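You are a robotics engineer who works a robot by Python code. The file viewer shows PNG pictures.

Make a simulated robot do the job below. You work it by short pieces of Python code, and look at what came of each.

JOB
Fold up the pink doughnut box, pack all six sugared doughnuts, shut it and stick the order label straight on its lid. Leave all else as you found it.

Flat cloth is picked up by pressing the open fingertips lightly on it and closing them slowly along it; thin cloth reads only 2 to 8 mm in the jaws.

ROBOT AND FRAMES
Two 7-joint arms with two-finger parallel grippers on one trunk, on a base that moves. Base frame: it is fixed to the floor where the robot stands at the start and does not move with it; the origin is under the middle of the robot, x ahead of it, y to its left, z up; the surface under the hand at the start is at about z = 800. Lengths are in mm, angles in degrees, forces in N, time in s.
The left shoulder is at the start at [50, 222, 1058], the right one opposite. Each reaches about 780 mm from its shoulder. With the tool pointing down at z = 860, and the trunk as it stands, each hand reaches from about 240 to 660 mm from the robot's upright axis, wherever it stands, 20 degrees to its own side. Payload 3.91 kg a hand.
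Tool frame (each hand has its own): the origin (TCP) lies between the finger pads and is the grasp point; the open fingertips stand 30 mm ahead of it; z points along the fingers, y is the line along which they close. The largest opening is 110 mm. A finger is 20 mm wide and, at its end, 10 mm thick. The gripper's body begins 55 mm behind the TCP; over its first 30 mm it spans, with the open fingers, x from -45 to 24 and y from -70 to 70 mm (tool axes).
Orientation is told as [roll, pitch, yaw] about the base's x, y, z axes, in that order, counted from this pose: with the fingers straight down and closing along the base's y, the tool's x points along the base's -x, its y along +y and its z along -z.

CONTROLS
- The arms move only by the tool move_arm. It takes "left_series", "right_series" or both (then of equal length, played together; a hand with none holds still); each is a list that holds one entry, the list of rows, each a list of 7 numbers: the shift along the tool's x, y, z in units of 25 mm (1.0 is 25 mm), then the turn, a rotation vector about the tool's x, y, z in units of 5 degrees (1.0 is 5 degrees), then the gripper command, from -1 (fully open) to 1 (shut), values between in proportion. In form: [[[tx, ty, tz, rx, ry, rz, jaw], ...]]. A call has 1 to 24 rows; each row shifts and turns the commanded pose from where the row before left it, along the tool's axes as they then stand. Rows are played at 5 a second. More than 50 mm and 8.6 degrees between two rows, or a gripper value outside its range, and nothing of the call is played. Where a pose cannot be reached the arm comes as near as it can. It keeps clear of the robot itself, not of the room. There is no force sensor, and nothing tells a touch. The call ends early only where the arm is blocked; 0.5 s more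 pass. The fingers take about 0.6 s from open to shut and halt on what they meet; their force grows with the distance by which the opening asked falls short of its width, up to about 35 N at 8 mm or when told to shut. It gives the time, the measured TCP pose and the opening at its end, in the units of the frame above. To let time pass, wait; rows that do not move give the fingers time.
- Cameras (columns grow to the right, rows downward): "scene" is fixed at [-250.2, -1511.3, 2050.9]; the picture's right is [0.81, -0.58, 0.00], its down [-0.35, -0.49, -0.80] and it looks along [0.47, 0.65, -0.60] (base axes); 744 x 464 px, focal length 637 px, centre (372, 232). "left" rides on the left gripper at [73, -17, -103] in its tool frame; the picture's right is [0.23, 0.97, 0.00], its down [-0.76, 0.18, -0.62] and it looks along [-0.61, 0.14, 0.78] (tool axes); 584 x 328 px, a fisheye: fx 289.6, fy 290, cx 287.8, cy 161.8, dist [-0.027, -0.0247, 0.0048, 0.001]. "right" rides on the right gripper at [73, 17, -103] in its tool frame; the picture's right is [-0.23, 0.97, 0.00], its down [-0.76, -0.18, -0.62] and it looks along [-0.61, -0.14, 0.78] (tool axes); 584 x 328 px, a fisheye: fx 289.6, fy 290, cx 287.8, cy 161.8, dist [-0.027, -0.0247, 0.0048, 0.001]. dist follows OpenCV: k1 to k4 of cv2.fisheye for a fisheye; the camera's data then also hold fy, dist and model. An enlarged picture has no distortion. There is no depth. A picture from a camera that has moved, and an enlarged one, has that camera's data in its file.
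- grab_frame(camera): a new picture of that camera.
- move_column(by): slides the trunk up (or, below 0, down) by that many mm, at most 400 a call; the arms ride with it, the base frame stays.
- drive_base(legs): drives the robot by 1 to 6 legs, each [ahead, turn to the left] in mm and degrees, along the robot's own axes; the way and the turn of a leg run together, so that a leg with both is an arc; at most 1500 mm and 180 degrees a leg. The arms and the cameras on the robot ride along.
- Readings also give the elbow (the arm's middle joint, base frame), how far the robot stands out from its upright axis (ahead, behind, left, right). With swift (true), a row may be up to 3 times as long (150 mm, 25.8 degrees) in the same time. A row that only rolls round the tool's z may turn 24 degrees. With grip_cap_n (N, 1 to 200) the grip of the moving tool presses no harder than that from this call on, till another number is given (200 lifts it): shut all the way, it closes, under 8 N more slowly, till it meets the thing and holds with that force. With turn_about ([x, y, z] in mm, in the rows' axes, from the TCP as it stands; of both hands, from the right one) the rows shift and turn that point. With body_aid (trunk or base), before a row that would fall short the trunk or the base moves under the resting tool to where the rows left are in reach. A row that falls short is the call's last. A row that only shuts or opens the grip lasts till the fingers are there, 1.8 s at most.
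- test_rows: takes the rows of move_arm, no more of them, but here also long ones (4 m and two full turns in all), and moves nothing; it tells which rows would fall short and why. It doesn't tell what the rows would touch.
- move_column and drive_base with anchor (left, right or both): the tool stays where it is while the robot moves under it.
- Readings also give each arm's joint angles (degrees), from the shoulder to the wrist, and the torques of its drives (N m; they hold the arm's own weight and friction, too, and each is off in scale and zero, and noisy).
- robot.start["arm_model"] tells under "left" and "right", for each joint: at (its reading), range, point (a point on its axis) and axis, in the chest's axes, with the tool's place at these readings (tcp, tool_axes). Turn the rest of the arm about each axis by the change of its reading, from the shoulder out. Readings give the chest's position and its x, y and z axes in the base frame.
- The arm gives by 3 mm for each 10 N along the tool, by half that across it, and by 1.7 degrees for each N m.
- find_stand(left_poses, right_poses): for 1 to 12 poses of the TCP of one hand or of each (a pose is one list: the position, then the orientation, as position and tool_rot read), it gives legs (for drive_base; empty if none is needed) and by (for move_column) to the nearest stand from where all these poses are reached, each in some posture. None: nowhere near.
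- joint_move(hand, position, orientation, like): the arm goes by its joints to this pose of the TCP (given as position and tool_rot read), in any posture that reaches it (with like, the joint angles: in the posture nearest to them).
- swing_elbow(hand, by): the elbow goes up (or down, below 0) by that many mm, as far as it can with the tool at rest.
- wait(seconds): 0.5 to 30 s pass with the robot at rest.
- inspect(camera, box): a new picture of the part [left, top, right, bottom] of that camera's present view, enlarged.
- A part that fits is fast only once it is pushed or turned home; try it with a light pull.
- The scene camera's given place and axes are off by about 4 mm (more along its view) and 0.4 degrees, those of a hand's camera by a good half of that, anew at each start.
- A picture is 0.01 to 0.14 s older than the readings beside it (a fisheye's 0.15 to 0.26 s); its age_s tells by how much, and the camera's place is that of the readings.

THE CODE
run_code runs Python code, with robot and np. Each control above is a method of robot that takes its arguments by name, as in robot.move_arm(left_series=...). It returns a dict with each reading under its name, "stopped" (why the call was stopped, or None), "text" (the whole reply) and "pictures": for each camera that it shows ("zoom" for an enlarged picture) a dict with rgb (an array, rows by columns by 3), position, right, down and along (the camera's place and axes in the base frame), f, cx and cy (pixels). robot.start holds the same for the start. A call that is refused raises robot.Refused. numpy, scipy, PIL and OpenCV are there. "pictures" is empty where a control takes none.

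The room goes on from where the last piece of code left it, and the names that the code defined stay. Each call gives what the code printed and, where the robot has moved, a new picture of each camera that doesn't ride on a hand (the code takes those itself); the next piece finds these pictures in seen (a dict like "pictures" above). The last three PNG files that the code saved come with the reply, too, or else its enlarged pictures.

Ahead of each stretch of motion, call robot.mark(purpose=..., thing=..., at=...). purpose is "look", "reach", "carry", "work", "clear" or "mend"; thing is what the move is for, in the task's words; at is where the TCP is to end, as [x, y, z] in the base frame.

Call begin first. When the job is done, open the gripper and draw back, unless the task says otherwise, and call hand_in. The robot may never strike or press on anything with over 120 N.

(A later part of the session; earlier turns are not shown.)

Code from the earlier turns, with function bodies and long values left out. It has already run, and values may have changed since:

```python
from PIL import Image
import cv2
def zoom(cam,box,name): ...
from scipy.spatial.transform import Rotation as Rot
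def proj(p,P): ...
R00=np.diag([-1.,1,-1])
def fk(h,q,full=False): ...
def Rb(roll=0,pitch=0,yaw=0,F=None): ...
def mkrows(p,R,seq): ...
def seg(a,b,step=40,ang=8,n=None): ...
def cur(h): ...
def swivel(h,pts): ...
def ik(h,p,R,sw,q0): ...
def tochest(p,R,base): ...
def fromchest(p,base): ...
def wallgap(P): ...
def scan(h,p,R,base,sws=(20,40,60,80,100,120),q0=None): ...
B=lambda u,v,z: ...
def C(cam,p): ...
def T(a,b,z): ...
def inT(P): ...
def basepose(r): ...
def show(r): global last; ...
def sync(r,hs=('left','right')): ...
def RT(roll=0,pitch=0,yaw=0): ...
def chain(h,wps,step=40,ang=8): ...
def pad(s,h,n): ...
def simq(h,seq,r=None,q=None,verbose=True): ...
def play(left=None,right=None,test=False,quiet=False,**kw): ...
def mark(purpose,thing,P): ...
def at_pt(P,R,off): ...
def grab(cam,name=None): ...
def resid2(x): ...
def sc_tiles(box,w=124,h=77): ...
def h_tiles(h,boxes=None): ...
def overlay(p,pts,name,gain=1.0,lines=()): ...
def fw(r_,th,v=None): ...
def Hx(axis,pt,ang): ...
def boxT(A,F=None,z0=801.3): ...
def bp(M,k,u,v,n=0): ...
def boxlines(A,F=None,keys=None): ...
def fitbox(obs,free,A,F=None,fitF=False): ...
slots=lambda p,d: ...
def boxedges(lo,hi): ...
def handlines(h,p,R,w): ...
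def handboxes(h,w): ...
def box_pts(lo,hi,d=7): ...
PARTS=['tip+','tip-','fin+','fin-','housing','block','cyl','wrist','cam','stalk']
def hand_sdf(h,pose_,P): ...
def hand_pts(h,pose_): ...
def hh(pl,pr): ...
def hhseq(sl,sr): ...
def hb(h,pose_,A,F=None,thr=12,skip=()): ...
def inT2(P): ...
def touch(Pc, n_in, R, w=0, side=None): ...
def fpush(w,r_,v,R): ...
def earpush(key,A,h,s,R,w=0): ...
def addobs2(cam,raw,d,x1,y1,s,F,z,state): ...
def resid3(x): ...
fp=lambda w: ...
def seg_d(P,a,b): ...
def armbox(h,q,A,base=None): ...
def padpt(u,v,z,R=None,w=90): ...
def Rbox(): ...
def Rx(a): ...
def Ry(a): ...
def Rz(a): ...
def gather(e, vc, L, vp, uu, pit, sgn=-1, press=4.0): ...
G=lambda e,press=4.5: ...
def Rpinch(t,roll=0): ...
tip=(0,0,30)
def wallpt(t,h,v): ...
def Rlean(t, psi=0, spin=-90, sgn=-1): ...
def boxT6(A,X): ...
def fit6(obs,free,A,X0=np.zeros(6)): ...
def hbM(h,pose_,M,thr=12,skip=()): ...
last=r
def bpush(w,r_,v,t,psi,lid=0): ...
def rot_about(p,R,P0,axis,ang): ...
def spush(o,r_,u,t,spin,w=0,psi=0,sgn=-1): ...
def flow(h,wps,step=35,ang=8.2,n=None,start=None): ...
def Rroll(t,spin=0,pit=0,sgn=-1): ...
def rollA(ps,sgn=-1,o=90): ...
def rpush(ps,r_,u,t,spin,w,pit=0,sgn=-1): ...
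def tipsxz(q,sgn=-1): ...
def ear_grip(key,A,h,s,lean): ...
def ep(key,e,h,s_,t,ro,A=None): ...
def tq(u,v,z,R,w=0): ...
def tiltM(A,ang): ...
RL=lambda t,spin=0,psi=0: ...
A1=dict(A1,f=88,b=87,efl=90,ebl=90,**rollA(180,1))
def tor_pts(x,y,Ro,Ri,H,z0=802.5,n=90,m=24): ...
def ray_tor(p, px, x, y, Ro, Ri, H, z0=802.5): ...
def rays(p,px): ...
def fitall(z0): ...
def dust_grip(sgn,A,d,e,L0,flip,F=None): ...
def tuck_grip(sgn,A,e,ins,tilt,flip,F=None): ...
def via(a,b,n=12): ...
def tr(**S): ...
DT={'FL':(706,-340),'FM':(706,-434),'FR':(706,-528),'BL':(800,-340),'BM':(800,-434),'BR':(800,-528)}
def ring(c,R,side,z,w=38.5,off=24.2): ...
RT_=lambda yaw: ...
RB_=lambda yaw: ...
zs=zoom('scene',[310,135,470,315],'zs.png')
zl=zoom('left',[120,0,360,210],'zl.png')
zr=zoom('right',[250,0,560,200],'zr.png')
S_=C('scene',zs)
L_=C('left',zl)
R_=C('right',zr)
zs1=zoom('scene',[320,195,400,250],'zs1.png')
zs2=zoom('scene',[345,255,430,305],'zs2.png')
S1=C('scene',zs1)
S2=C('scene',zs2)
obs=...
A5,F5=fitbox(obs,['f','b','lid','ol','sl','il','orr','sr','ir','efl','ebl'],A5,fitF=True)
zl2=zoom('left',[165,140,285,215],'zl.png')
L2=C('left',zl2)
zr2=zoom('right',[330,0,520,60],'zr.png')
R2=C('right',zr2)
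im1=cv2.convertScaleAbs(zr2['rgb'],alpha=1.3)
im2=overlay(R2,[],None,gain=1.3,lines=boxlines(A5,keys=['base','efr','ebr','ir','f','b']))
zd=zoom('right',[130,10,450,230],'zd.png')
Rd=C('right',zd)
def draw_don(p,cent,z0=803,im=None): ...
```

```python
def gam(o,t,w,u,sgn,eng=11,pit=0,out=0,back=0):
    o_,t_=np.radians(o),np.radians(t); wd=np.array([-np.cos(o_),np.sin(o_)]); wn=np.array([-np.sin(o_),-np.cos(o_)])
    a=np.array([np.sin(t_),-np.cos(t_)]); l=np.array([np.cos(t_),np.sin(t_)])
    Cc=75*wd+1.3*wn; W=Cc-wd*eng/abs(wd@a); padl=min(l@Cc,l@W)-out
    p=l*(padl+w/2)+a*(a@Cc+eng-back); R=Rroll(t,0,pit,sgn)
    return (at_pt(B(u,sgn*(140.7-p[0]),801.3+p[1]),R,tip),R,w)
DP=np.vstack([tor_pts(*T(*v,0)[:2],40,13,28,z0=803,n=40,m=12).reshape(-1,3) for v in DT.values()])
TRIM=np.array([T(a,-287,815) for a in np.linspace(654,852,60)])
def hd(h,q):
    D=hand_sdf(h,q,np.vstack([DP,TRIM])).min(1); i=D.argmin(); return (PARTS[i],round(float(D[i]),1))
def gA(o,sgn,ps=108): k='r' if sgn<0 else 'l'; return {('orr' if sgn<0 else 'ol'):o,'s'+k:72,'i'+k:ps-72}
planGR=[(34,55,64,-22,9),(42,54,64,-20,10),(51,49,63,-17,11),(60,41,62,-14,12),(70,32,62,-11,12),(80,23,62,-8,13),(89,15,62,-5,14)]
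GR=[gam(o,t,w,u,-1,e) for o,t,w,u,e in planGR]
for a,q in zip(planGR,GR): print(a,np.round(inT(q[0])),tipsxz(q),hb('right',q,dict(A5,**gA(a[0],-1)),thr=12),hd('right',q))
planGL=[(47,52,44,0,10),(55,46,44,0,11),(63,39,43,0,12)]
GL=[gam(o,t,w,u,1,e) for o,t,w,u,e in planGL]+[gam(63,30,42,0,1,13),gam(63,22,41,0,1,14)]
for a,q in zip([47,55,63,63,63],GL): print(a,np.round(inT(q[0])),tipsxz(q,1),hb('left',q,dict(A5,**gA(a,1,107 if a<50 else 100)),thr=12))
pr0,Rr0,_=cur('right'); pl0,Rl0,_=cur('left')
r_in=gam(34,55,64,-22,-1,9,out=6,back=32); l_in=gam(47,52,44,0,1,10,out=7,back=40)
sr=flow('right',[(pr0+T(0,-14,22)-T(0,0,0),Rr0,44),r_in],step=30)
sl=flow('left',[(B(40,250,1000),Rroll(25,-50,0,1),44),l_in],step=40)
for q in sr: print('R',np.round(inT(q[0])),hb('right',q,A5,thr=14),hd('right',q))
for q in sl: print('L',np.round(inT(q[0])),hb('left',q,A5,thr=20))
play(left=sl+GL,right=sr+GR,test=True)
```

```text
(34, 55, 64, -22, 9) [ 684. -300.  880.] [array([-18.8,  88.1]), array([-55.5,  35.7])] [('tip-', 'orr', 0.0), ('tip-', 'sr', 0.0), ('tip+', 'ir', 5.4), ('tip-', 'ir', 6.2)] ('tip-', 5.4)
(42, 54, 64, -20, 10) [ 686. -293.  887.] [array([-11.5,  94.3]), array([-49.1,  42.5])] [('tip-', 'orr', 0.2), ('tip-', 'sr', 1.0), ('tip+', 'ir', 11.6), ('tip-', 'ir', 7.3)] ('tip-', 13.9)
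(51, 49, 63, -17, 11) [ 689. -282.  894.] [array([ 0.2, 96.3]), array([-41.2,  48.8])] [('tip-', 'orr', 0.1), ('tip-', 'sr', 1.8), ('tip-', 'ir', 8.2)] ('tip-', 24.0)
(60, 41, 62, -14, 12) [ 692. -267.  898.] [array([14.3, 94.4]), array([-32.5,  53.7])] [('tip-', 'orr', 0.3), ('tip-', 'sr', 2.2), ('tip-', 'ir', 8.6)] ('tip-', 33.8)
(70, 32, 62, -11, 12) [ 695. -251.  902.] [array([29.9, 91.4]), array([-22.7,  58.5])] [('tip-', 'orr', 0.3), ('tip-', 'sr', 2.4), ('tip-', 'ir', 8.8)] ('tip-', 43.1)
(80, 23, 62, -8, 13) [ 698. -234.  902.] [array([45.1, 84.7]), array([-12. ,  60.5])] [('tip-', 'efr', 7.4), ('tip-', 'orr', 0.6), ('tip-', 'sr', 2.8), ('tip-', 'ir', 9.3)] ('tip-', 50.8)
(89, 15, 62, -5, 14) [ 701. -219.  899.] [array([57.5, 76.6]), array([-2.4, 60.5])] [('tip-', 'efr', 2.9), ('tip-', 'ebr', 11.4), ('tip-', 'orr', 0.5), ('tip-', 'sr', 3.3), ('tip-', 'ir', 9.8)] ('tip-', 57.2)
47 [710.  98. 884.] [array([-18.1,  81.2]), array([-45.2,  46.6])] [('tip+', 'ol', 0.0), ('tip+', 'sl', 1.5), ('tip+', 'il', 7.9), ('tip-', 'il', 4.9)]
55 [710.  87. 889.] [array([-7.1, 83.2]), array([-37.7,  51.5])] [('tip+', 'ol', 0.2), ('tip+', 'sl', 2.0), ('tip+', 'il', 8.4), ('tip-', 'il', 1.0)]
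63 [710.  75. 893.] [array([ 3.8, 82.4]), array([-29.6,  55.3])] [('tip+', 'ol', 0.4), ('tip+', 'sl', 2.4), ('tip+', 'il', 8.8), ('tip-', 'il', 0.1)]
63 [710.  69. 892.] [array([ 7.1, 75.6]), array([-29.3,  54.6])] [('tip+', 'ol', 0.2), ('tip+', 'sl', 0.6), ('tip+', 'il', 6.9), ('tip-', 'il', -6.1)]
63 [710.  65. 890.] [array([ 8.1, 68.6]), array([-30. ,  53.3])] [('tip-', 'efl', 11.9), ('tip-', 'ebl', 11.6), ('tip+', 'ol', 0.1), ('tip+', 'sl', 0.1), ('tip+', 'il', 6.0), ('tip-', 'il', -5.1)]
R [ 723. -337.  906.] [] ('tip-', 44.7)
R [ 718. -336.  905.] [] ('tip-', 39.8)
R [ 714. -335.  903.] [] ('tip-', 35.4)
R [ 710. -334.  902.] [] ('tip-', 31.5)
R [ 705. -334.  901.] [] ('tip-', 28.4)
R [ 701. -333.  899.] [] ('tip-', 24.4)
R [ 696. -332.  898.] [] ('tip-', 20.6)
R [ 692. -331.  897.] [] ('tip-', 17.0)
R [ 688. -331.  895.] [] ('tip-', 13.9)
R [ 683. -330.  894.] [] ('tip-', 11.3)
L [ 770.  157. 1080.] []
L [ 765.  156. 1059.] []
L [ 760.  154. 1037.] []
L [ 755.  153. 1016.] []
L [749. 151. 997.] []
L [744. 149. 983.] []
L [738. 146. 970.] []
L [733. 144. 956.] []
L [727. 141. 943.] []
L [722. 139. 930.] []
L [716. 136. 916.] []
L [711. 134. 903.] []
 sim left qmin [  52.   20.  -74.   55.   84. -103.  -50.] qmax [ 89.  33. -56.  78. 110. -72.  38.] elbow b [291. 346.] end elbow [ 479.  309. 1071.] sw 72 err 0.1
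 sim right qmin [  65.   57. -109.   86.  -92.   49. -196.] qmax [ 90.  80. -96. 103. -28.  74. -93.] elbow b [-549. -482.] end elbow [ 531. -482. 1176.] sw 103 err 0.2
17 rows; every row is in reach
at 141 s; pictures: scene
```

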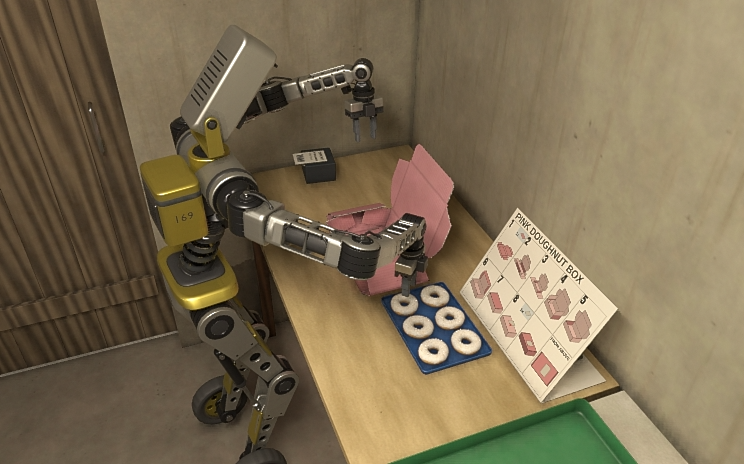

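```python
r_in=gam(34,55,64,-34,-1,9,out=3,back=30); print(hd('right',r_in),hd('right',gam(34,55,64,-34,-1,9,out=3)))
sr=flow('right',[(pr0+T(0,-14,22)-T(0,0,0),Rr0,44),r_in],step=30,n=len(sl))
mark('mend','side walls of the doughnut box (sprung open)',r_in[0])
play(left=sl,right=sr)
zl=zoom('left',[110,0,430,230],'zl.png'); L_=C('left',zl)
im1=cv2.convertScaleAbs(zl['rgb'],alpha=1.4); im2=overlay(L_,[],None,gain=1.4,lines=boxlines(A5,keys=['ol','il','sl','base','f','efl','ebl']))
Image.fromarray(np.hstack([im1,im2])).save('zl.png')
zr=zoom('right',[150,0,470,230],'zr.png'); R_=C('right',zr)
im1=cv2.convertScaleAbs(zr['rgb'],alpha=1.4); im2=overlay(R_,[],None,gain=1.4,lines=boxlines(A5,keys=['orr','ir','sr','base','f','efr','ebr']))
Image.fromarray(np.hstack([im1,im2])).save('zr.png')
```

```text
('tip-', 12.7) ('tip-', 6.2)
t 146.1 stopped None base [ 206.8 -121.8   -5.3 1179.5]
  left T [709.3 132.6 902.4] rot [-51.7  -0.1 -15.2] w 43.8 | err T [-1.4 -1.2 -0.4] [ 0.3 -0.2  0.2] | q [ 55.  35. -59.  68. 112. -76.   8.] elbow [ 431.  350. 1042.]
  right T [ 672.5 -328.   895.7] rot [ 55.3   0.1 -15.4] w 64.4 | err T [ 1.3 -1.7  0.5] [ 0.3  0.  -0. ] | q [   3.   48.    6.   89.  -78.   90. -172.] elbow [ 381. -490.  982.]
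at 146 s; pictures: scene, zl.png, zr.png
```

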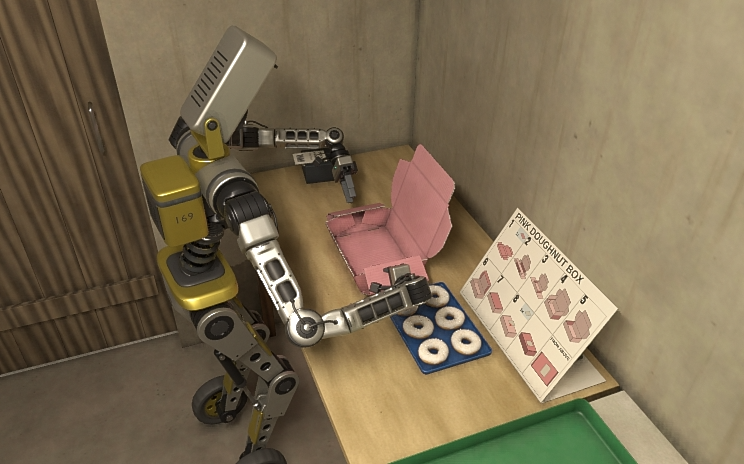

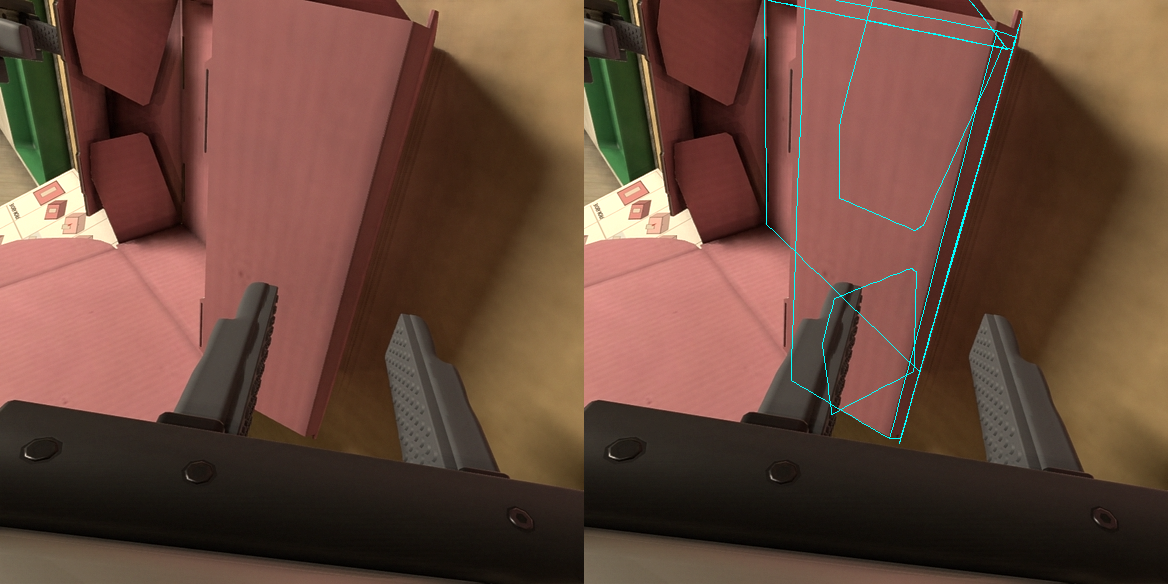

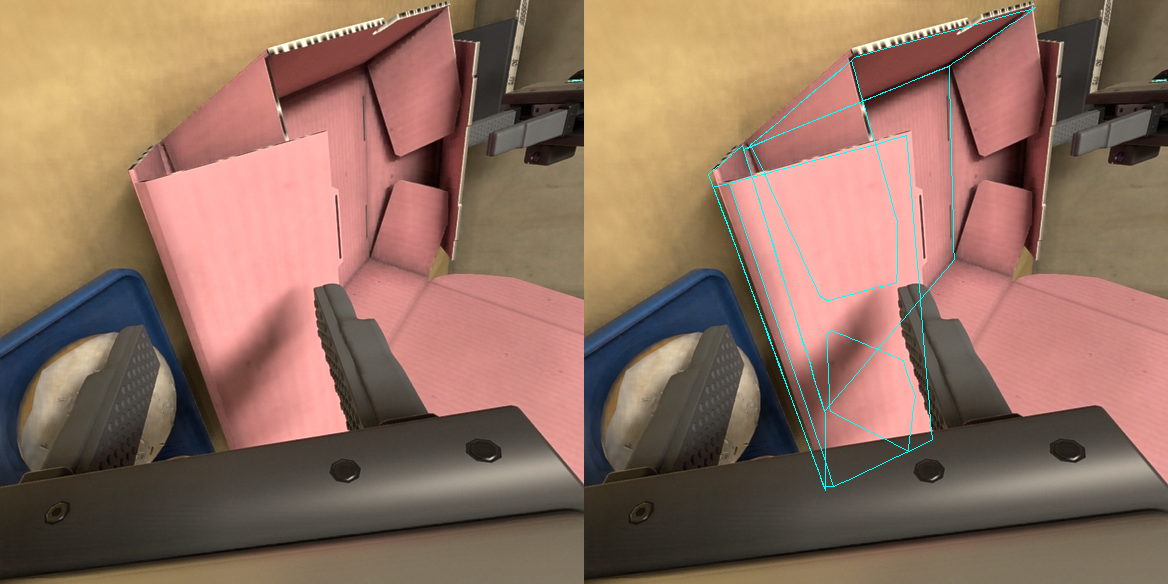

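```python
GR=[gam(34,55,64,-34,-1,9,out=2),gam(42,54,64,-30,-1,10),gam(47,52,64,-26,-1,11),gam(50,50,64,-24,-1,11)]
GL=[gam(47,52,44,0,1,10,out=3),gam(53,47,44,0,1,11),gam(59,42,44,0,1,12),gam(63,37,43,0,1,12),gam(63,30,42,0,1,13),gam(63,23,41,0,1,15)]
q=GL[-1]; GL.append((q[0]+[0,0,-3],q[1],q[2]))
print([hd('right',q) for q in GR]); print(tipsxz(GL[-1],1))
play(left=GL,right=GR,test=True)
mark('mend','side walls of the doughnut box (sprung open)',GL[-1][0])
play(left=GL,right=GR)
A6=dict(A5,f=87,b=87,**gA(63,1,113),**gA(50,-1))
def look2(A,lb=[110,0,430,230],rb=[150,0,470,230],sb=[315,185,440,305],g=1.4,lk=None,rk=None):
    global L_,R_,S_
    zl=zoom('left',lb,'zl.png'); L_=C('left',zl)
    Image.fromarray(np.hstack([cv2.convertScaleAbs(zl['rgb'],alpha=g),overlay(L_,[],None,gain=g,lines=boxlines(A,keys=lk or ['ol','il','sl','base','f','efl','ebl']))])).save('zl.png')
    zr=zoom('right',rb,'zr.png'); R_=C('right',zr)
    Image.fromarray(np.hstack([cv2.convertScaleAbs(zr['rgb'],alpha=g),overlay(R_,[],None,gain=g,lines=boxlines(A,keys=rk or ['orr','ir','sr','base','f','efr','ebr']))])).save('zr.png')
    zs=zoom('scene',sb,'zs.png'); S_=C('scene',zs)
    Image.fromarray(np.hstack([cv2.convertScaleAbs(zs['rgb'],alpha=1.3),overlay(S_,[],None,gain=1.3,lines=boxlines(A))])).save('zs.png')
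look2(A6)
```

```text
[('tip-', 7.1), ('tip-', 16.4), ('tip-', 20.8), ('tip-', 23.8)]
[array([ 8.4, 65.4]), array([-29.3,  49.4])]
 sim left qmin [ 54.  25. -76.  67.  87. -75.   9.] qmax [ 67.  31. -61.  78. 110. -70.  37.] elbow b [312. 334.] end elbow [ 480.  312. 1074.] sw 74 err 0.0
 sim right qmin [   3.   45.   -1.   91.  -85.   86. -170.] qmax [   8.   46.    3.   95.  -81.   87. -163.] elbow b [-480. -479.] end elbow [ 398. -480.  977.] sw 51 err 0.0
7 rows; every row is in reach
t 148.4 stopped None base [ 205.  -122.5   -5.3 1179.7]
  left T [709.9  62.1 901. ] rot [-24.5  -0.6 -15.2] w 43.0 | err T [ 0.1 -2.9 14.6] [-1.6 -0.2  0.2] | q [ 67.  26. -75.  79.  88. -75.  37.] elbow [ 482.  313. 1077.]
  right T [ 681.3 -282.3  892.3] rot [ 50.1  -0.3 -15.3] w 64.4 | err T [-0.4  0.5 -0.9] [ 0.  -0.3  0.1] | q [   8.   46.   -1.   94.  -85.   86. -164.] elbow [ 399. -482.  977.]
at 148 s; pictures: scene, zl.png, zr.png, zs.png
```

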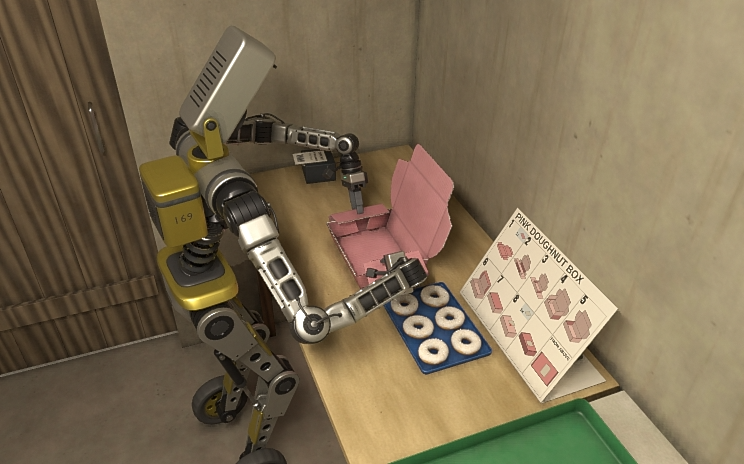

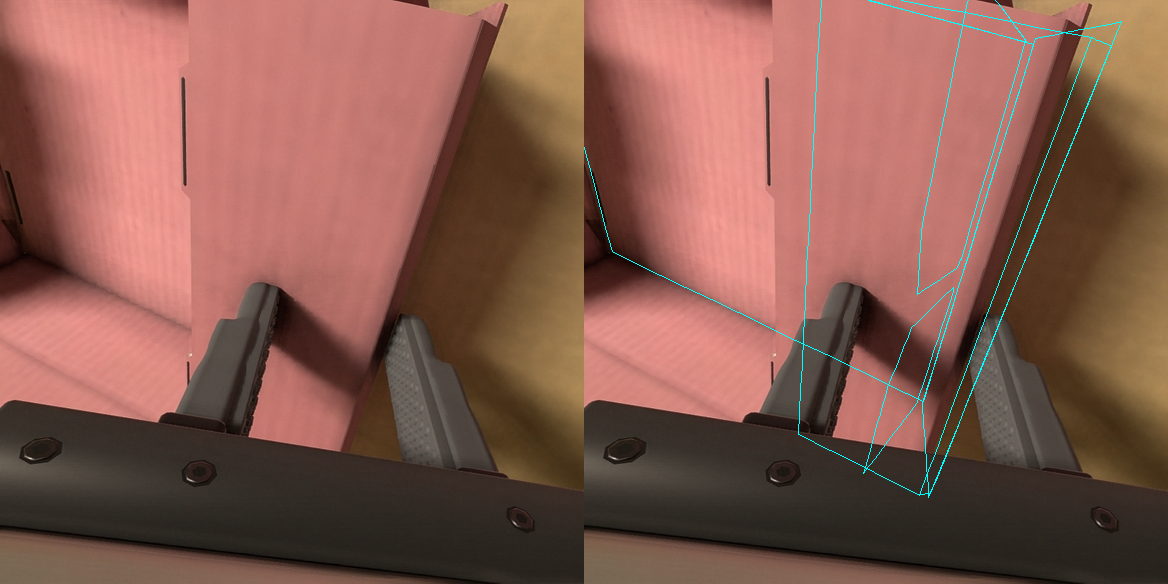

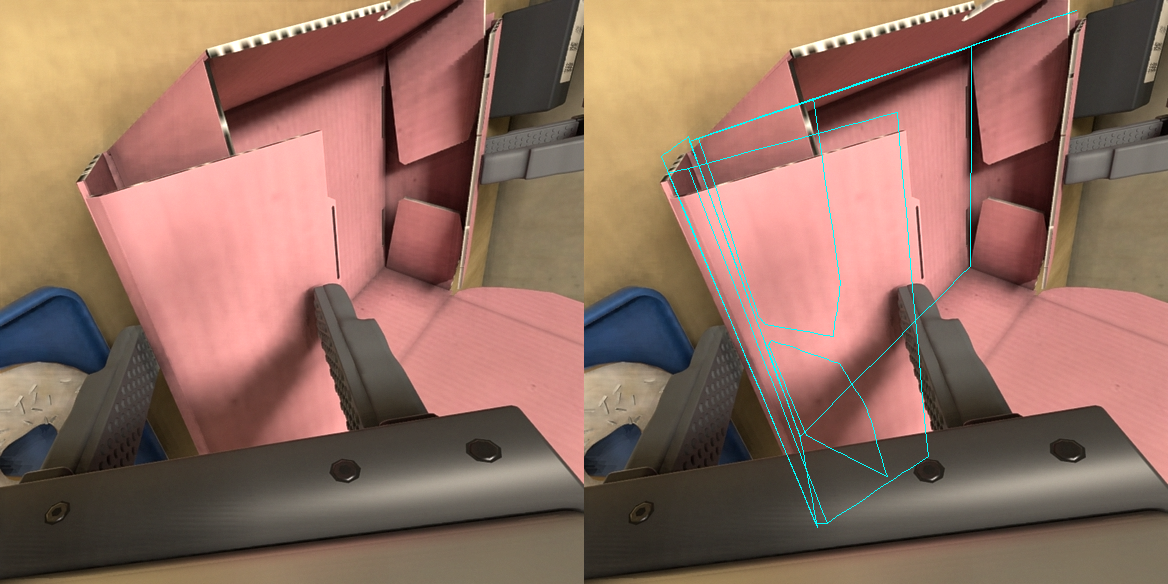

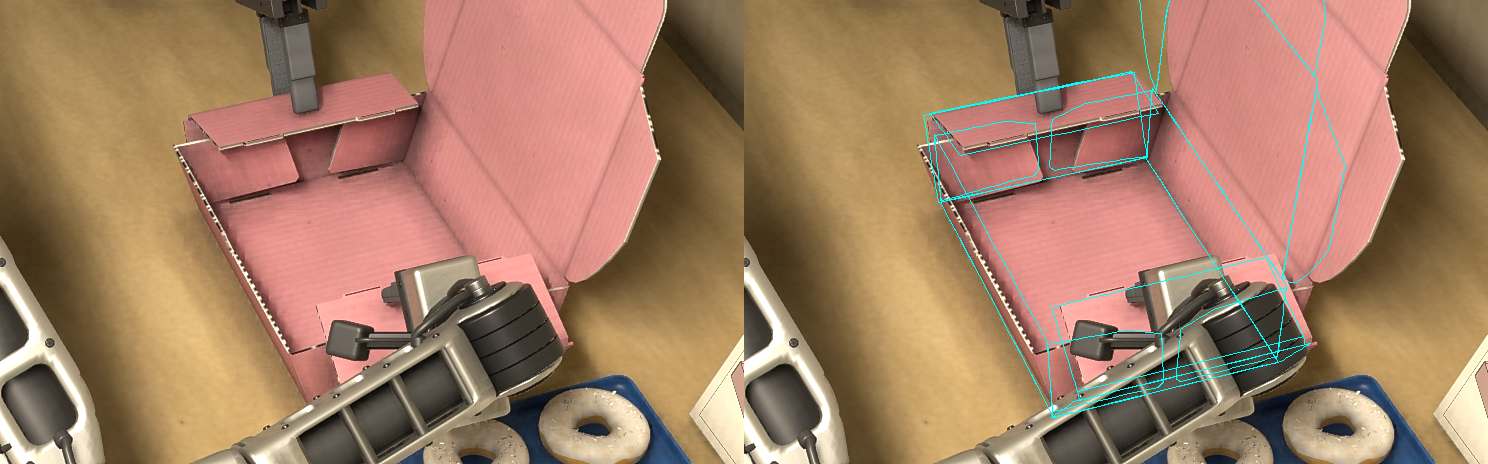

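```python
A6=dict(A5,f=74,b=74,**gA(48,1,107),**gA(48,-1))
p0,R0,w0=cur('left')
Rf=Rpinch(15); hovf=(at_pt(wallpt(15,92,35),Rf,tip),Rf,40)
sl=flow('left',[(p0+[0,0,24],R0,44),(p0+[0,0,48]-Rbox()[:,1]*6,Rroll(16,-15,0,1),44),(B(-70,75,938),Rbox()@Rx(-5)@Ry(-9)@Rz(-62)@R00,42),hovf],step=32)
for q in sl: print(np.round(inT(q[0])),hb('left',q,A6,thr=12),hh(q,cur('right'))[0])
play(left=sl,test=True)
mark('mend','front wall of the doughnut box',hovf[0])
play(left=sl)
look2(A6,lb=[150,0,470,230],lk=['base','f','efr','ir','il'])
```

```text
[710.  64. 913.] [('tip+', 'sl', 11.2), ('tip+', 'il', 5.2), ('tip-', 'il', 2.8)] 256.9
[710.  61. 924.] [('tip-', 'il', 11.0)] 254.2
[708.  57. 934.] [] 250.6
[697.  45. 935.] [] 238.3
[686.  32. 936.] [] 226.9
[675.  19. 936.] [] 216.3
[663.   6. 937.] [('tip+', 'il', 11.3)] 207.0
[652.  -7. 937.] [] 199.2
[641. -20. 938.] [] 192.7
[627. -30. 934.] [] 190.7
[613. -41. 929.] [] 188.6
[599. -51. 924.] [] 178.3
[585. -62. 919.] [] 168.7
 sim left qmin [ 69.   7. -97.  79.  64. -86.   3.] qmax [ 81.  25. -75. 108.  88. -77.  37.] elbow b [226. 312.] end elbow [ 529.  226. 1130.] sw 87 err 0.0
13 rows; every row is in reach
t 151.4 stopped None base [ 206.9 -123.2   -5.3 1178.6]
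  left T [584.3 -61.8 918.8] rot [  15.1    0.5 -105.1] w 40.4 | err T [-0.9 -0.2 -0.3] [ 0.5 -0.2  0.3] | q [ 80.   7. -96. 109.  63. -87.   4.] elbow [ 534.  228. 1128.]
  right T [ 683.4 -282.7  891.1] rot [ 50.1  -0.2 -15.3] w 64.4 | err T [ 1.7  0.1 -2.1] [ 0.  -0.2  0.1] | q [   8.   46.   -1.   94.  -85.   86. -164.] elbow [ 399. -482.  977.]
at 151 s; pictures: scene, zl.png, zr.png, zs.png
```

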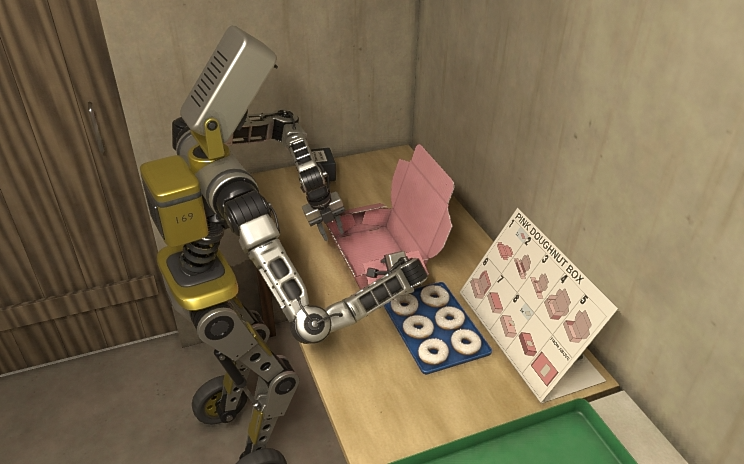

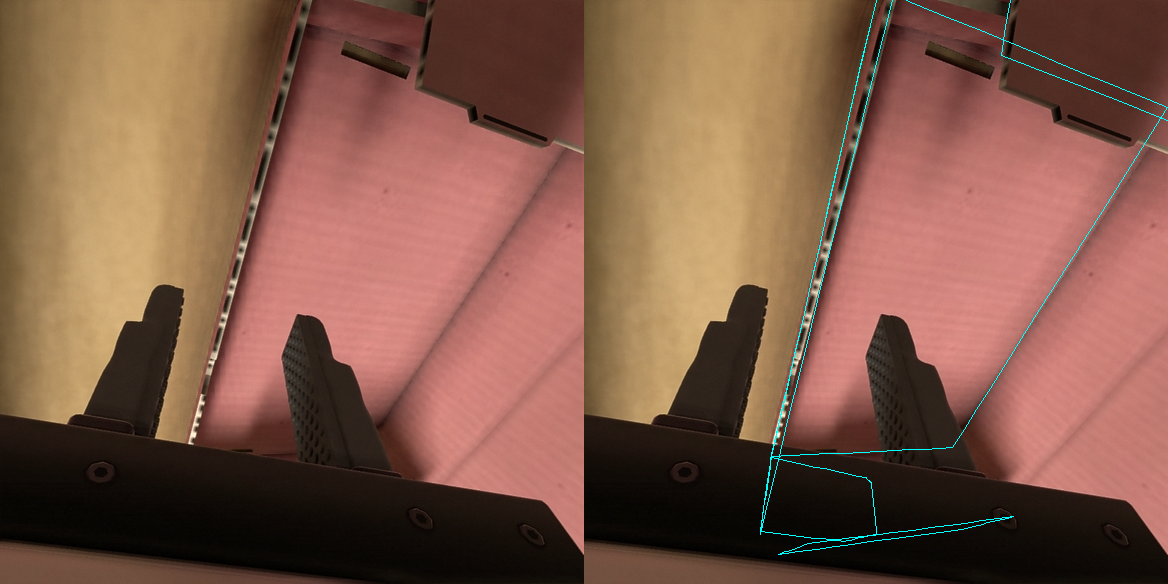

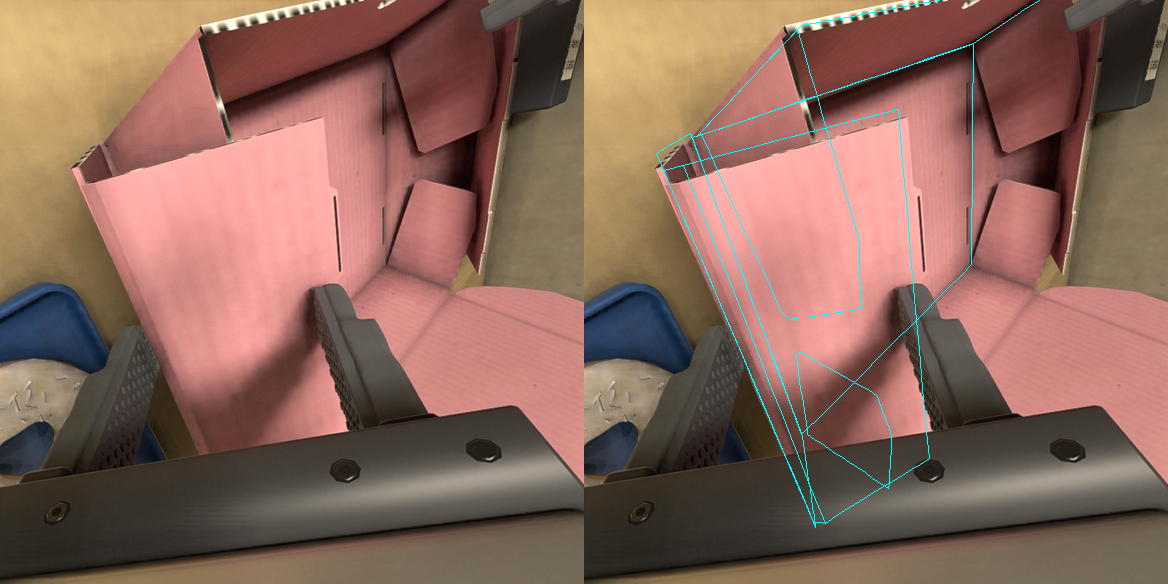

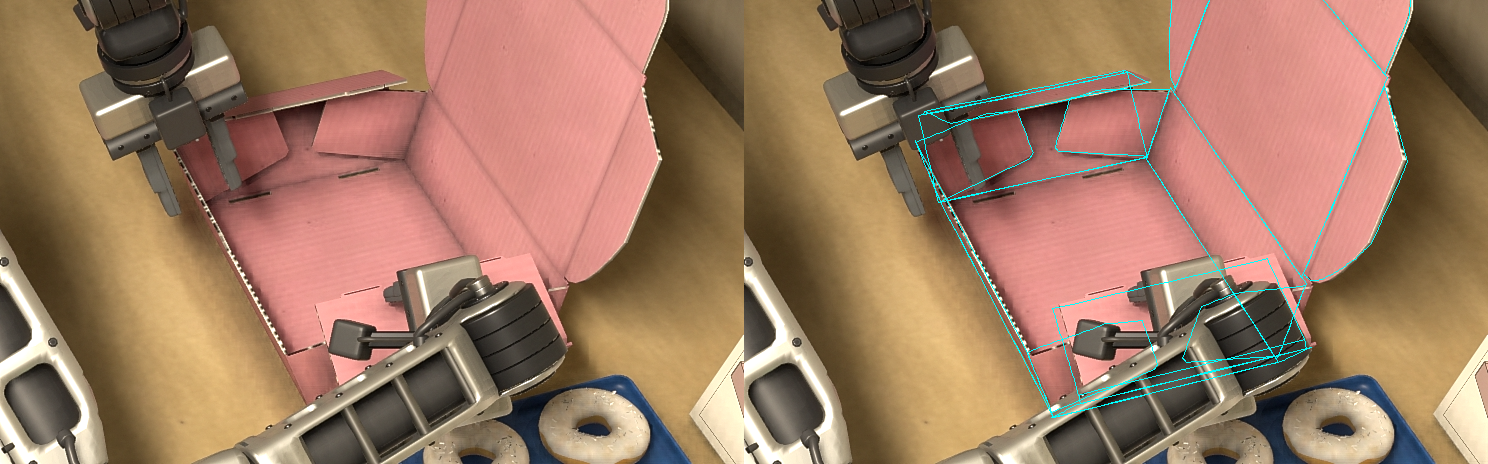

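```python
F0=np.array([*T(709.5,-97.5,0)[:2],-0.5-14.7]); F1=np.array([*T(692,-70,0)[:2],12-14.7])
FB=F0.copy()
def fpinch(t,w,h=18,v=35): R=Rpinch(t); return (at_pt(wallpt(t,h,v),R,tip),R,w)
sl=[fpinch(16,38,66),fpinch(16,32,40),fpinch(16,22),fpinch(16,0),fpinch(16,0),fpinch(8,0),fpinch(0,0)]
sr=[cur('right')]*7
planGR=[(52,49,64,-22,11),(58,43,63,-19,12),(66,36,63,-16,12),(74,29,62,-12,13),(82,22,62,-8,14),(89,17,63,-5,15),(90,15,63,-5,16)]
fs=[0.1,0.32,0.56,0.78,0.94,1,1]
for (o,t,w,u,e),f in zip(planGR,fs):
    FB=F0+(F1-F0)*f; sl.append(fpinch(0,0)); sr.append(gam(o,t,w,u,-1,e))
    A=dict(A6,f=90,**gA(o,-1))
    print(o,np.round(inT(sl[-1][0])),np.round(inT(sr[-1][0])),tipsxz(sr[-1]),hh(sl[-1],sr[-1])[0],hd('right',sr[-1]),hb('right',sr[-1],A,thr=12,skip=('orr','sr','ir')))
for h,s in (('left',sl),('right',sr)): print(max(np.degrees(np.linalg.norm(Rot.from_matrix(a[1].T@b[1]).as_rotvec())) for a,b in zip([cur(h)]+s[:-1],s)))
play(left=sl,right=sr,test=True)
A7=dict(A6,f=90,**gA(90,-1,90))
for L0,d,e in ((75,55,8),(70,60,10),(65,65,12)):
    g=dust_grip(1,A7,d,e,L0,0)+(30,)
    o=simq('left',sl+via(sl[-1],g,10),verbose=False); print(L0,np.round(inT(g[0])),o[-1][0].round(),o[-1][1].round(),o[-1][2].round(),round(o[-1][4],1),hb('left',g,A7,thr=15,skip=('dl',)))
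    tr(left=[sl[-1]]+via(sl[-1],g,8))
FB=F0.copy()
```

```text
52 [616. -61. 849.] [ 688. -278.  895.] [array([ 1.7, 97.8]), array([-40.3,  49.5])] 128.1 ('tip-', 27.1) []
58 [610. -59. 849.] [ 695. -262.  897.] [array([11.7, 95.5]), array([-34.4,  52.5])] 119.3 ('tip-', 35.2) []
66 [605. -58. 849.] [ 702. -242.  901.] [array([24.3, 93.8]), array([-26.7,  56.8])] 108.6 ('tip-', 46.3) []
74 [600. -56. 849.] [ 708. -222.  901.] [array([36., 89.]), array([-18.2,  58.9])] 100.8 ('tip-', 58.2) []
82 [596. -55. 849.] [ 711. -204.  901.] [array([47.8, 83. ]), array([-9.7, 59.8])] 93.8 ('tip-', 69.6) [('tip-', 'efr', 5.6)]
89 [595. -55. 849.] [ 712. -190.  899.] [array([57.9, 77.8]), array([-2.3, 59.4])] 85.4 ('tip-', 77.5) [('tip-', 'efr', -1.2), ('tip-', 'ebr', 11.2)]
90 [595. -55. 849.] [ 712. -188.  897.] [array([59.6, 74.7]), array([-1.3, 58.4])] 81.1 ('tip-', 77.9) [('tip-', 'efr', -2.3), ('tip-', 'ebr', 11.0)]
7.999999999999998
7.615037886493779
 sim left qmin [  72.    4. -103.   86.   55.  -84.  -16.] qmax [ 78.   7. -97. 106.  74. -79.   3.] elbow b [207. 225.] end elbow [ 521.  220. 1086.] sw 84 err 0.0
 sim right qmin [   8.   36.  -35.   94. -116.   86. -163.] qmax [  39.   46.   -1.   97.  -85.  101. -145.] elbow b [-482. -415.] end elbow [ 511. -415.  998.] sw 49 err 0.1
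14 rows; every row is in reach
75 [786. 121. 931.] [ 60.  18. -54.  31. 131. -82. -81.] [ 484.  279. 1046.] [763. 303. 978.] 0.0 [('tip+', 'lid', 14.7), ('tip-', 'lid', 14.7)]
every row is in reach
70 [788. 122. 938.] [ 63.  18. -56.  32. 128. -83. -78.] [ 489.  281. 1058.] [ 771.  301. 1000.] 0.0 []
every row is in reach
65 [790. 124. 945.] [ 66.  18. -58.  32. 125. -84. -75.] [ 496.  280. 1071.] [ 780.  298. 1021.] 0.0 []
every row is in reach
at 151 s; pictures: scene
```

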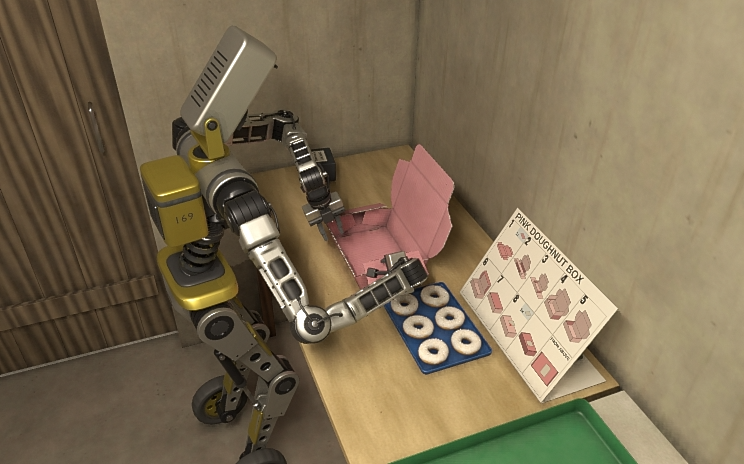

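```python
mark('mend','front wall and right side wall of the doughnut box',sr[-1][0])
play(left=sl,right=sr)
FB=F1.copy()
look2(A7,lb=[150,0,470,230],lk=['base','f','efr','ir','il'],sb=[310,180,440,305])
```

```text
t 155.2 stopped None base [ 206.5 -123.3   -5.3 1178.1]
  left T [594.4 -53.3 850.3] rot [  0.5   0.1 -92.2] w 2.9 | err T [-0.7  1.5  1. ] [ 0.1 -0.5  0.5] | q [ 73.   6. -98.  93.  72. -81.   2.] elbow [ 523.  222. 1090.]
  right T [ 715.  -190.9  898.5] rot [14.9  0.1 -2.7] w 62.9 | err T [ 3.1 -3.1  1.6] [-0.1  0.1  0. ] | q [  41.   38.  -38.   96. -114.   99. -145.] elbow [ 517. -421. 1007.]
at 155 s; pictures: scene, zl.png, zr.png, zs.png
```

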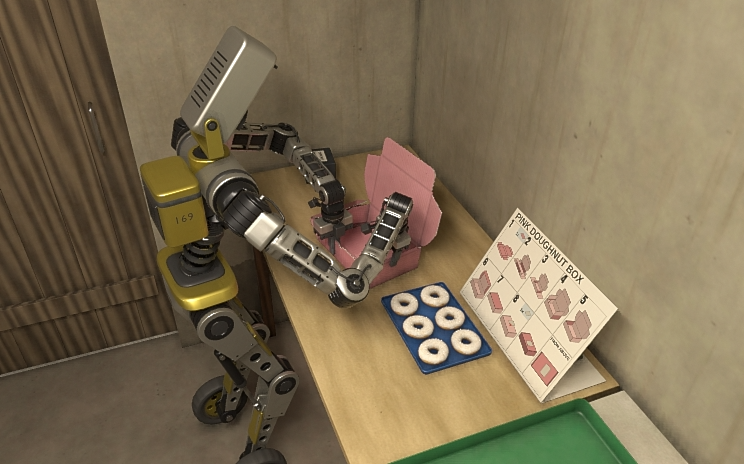

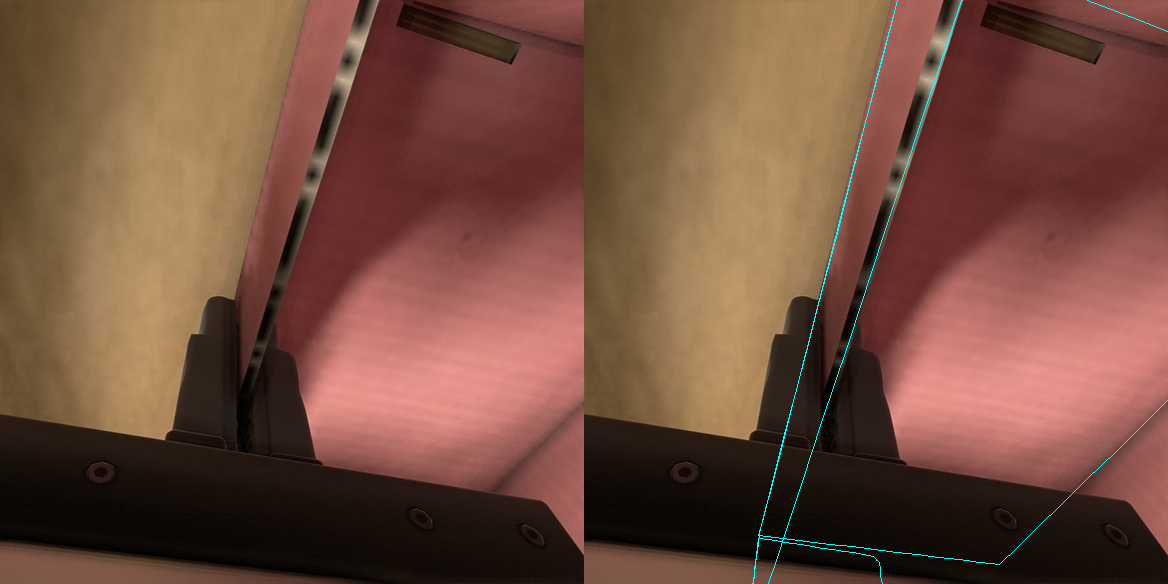

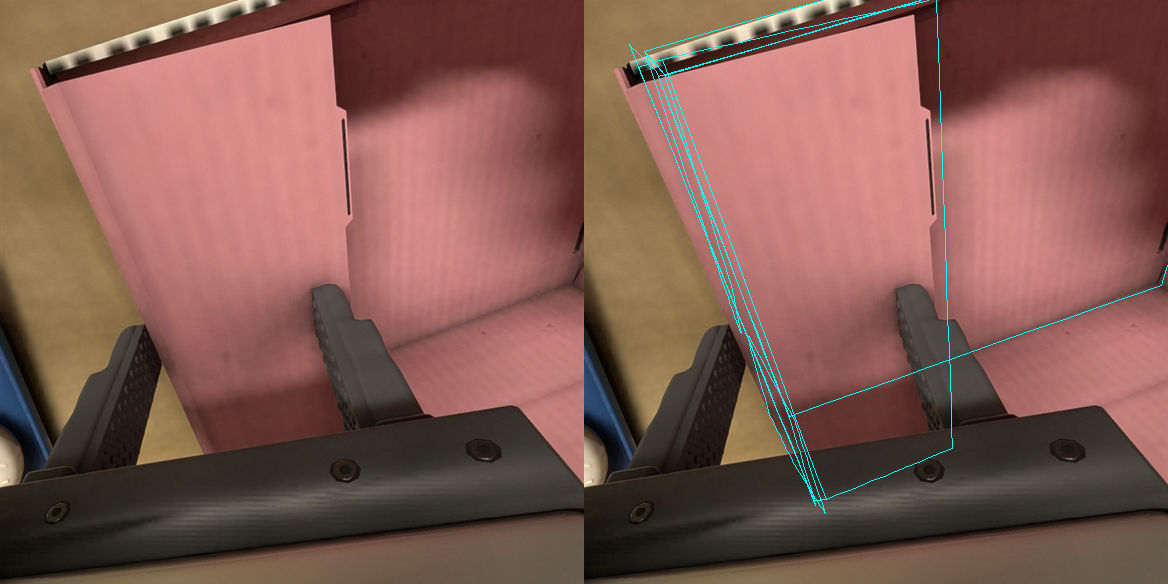

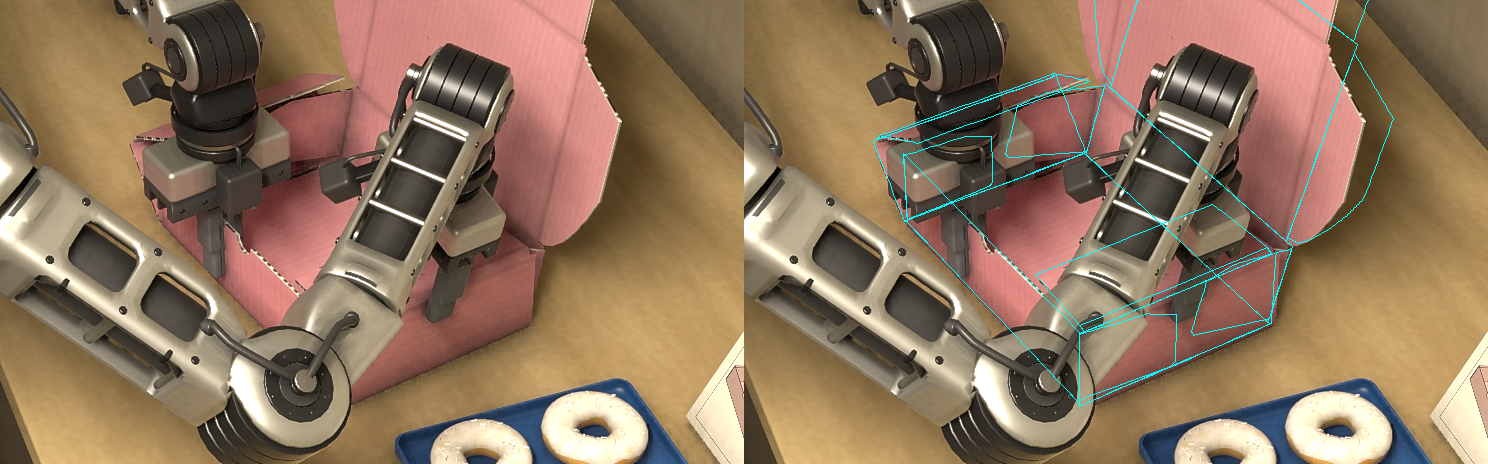

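```python
obs=[(S_,'orr',(93,-140.7),(531,325)),(S_,'orr',(93,-215),(533,253)),(S_,'b',(164.6,-138),(543,249)),(S_,'dr',(314,-194),(621,121)),(S_,'dr',(337,-130),(585,55)),(S_,'base',(91.6,138),(343,156)),(S_,'b',(164.6,138),(354,88)),
 (R_,'orr',(-93,-215),(33,69)),(R_,'f',(-164,-138),(44,68)),(R_,'ir',(-89,-292.3),(330,16)),(L_,'base',(-67,134.5),(399,17)),(L_,'base',(-30,134.5),(516,53))]
A8,F8=fitbox(obs,['b','lid','orr','ir','f'],dict(A7,b=80),fitF=True)
FB=np.array(F8)
zs=zoom('scene',[390,232,430,262],'zs.png'); Sx=C('scene',zs)
im1=cv2.convertScaleAbs(zs['rgb'],alpha=1.5); im2=overlay(Sx,[],None,gain=1.5,lines=boxlines(dict(A8,ebr=90),keys=['b','ebr','orr','ir']))
Image.fromarray(np.hstack([im1,im2])).save('zs.png')
zr=zoom('right',[230,130,390,230],'zr.png'); Rx_=C('right',zr)
im1=cv2.convertScaleAbs(zr['rgb'],alpha=1.5); im2=overlay(Rx_,[],None,gain=1.5,lines=boxlines(dict(A8,ebr=90),keys=['b','ebr','orr','ir']))
Image.fromarray(np.hstack([im1,im2])).save('zr.png')
zl=zoom('left',[380,120,584,260],'zl.png'); Lx=C('left',zl)
im1=cv2.convertScaleAbs(zl['rgb'],alpha=1.5); im2=overlay(Lx,[],None,gain=1.5,lines=boxlines(dict(A8,ebr=90),keys=['b','ebr','orr','ir']))
Image.fromarray(np.hstack([im1,im2])).save('zl.png')
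```

```text
{'b': 82.1, 'lid': -3.0, 'orr': 90.0, 'ir': 23.2, 'f': 88.7} F(T) [694.7 -72.5] 12.64 res mm [ 0.6 -2.   2.7 -1.2 -0.1 -0.8  2.7  0.8 -2.2  0.3  0.2 -0.6 -0.9 -2.4  1.3  0.2  1.4 -0.6 -1.8 -4.1  0.7  0.6  0.1  2. ]
at 155 s; pictures: zs.png, zr.png, zl.png
```

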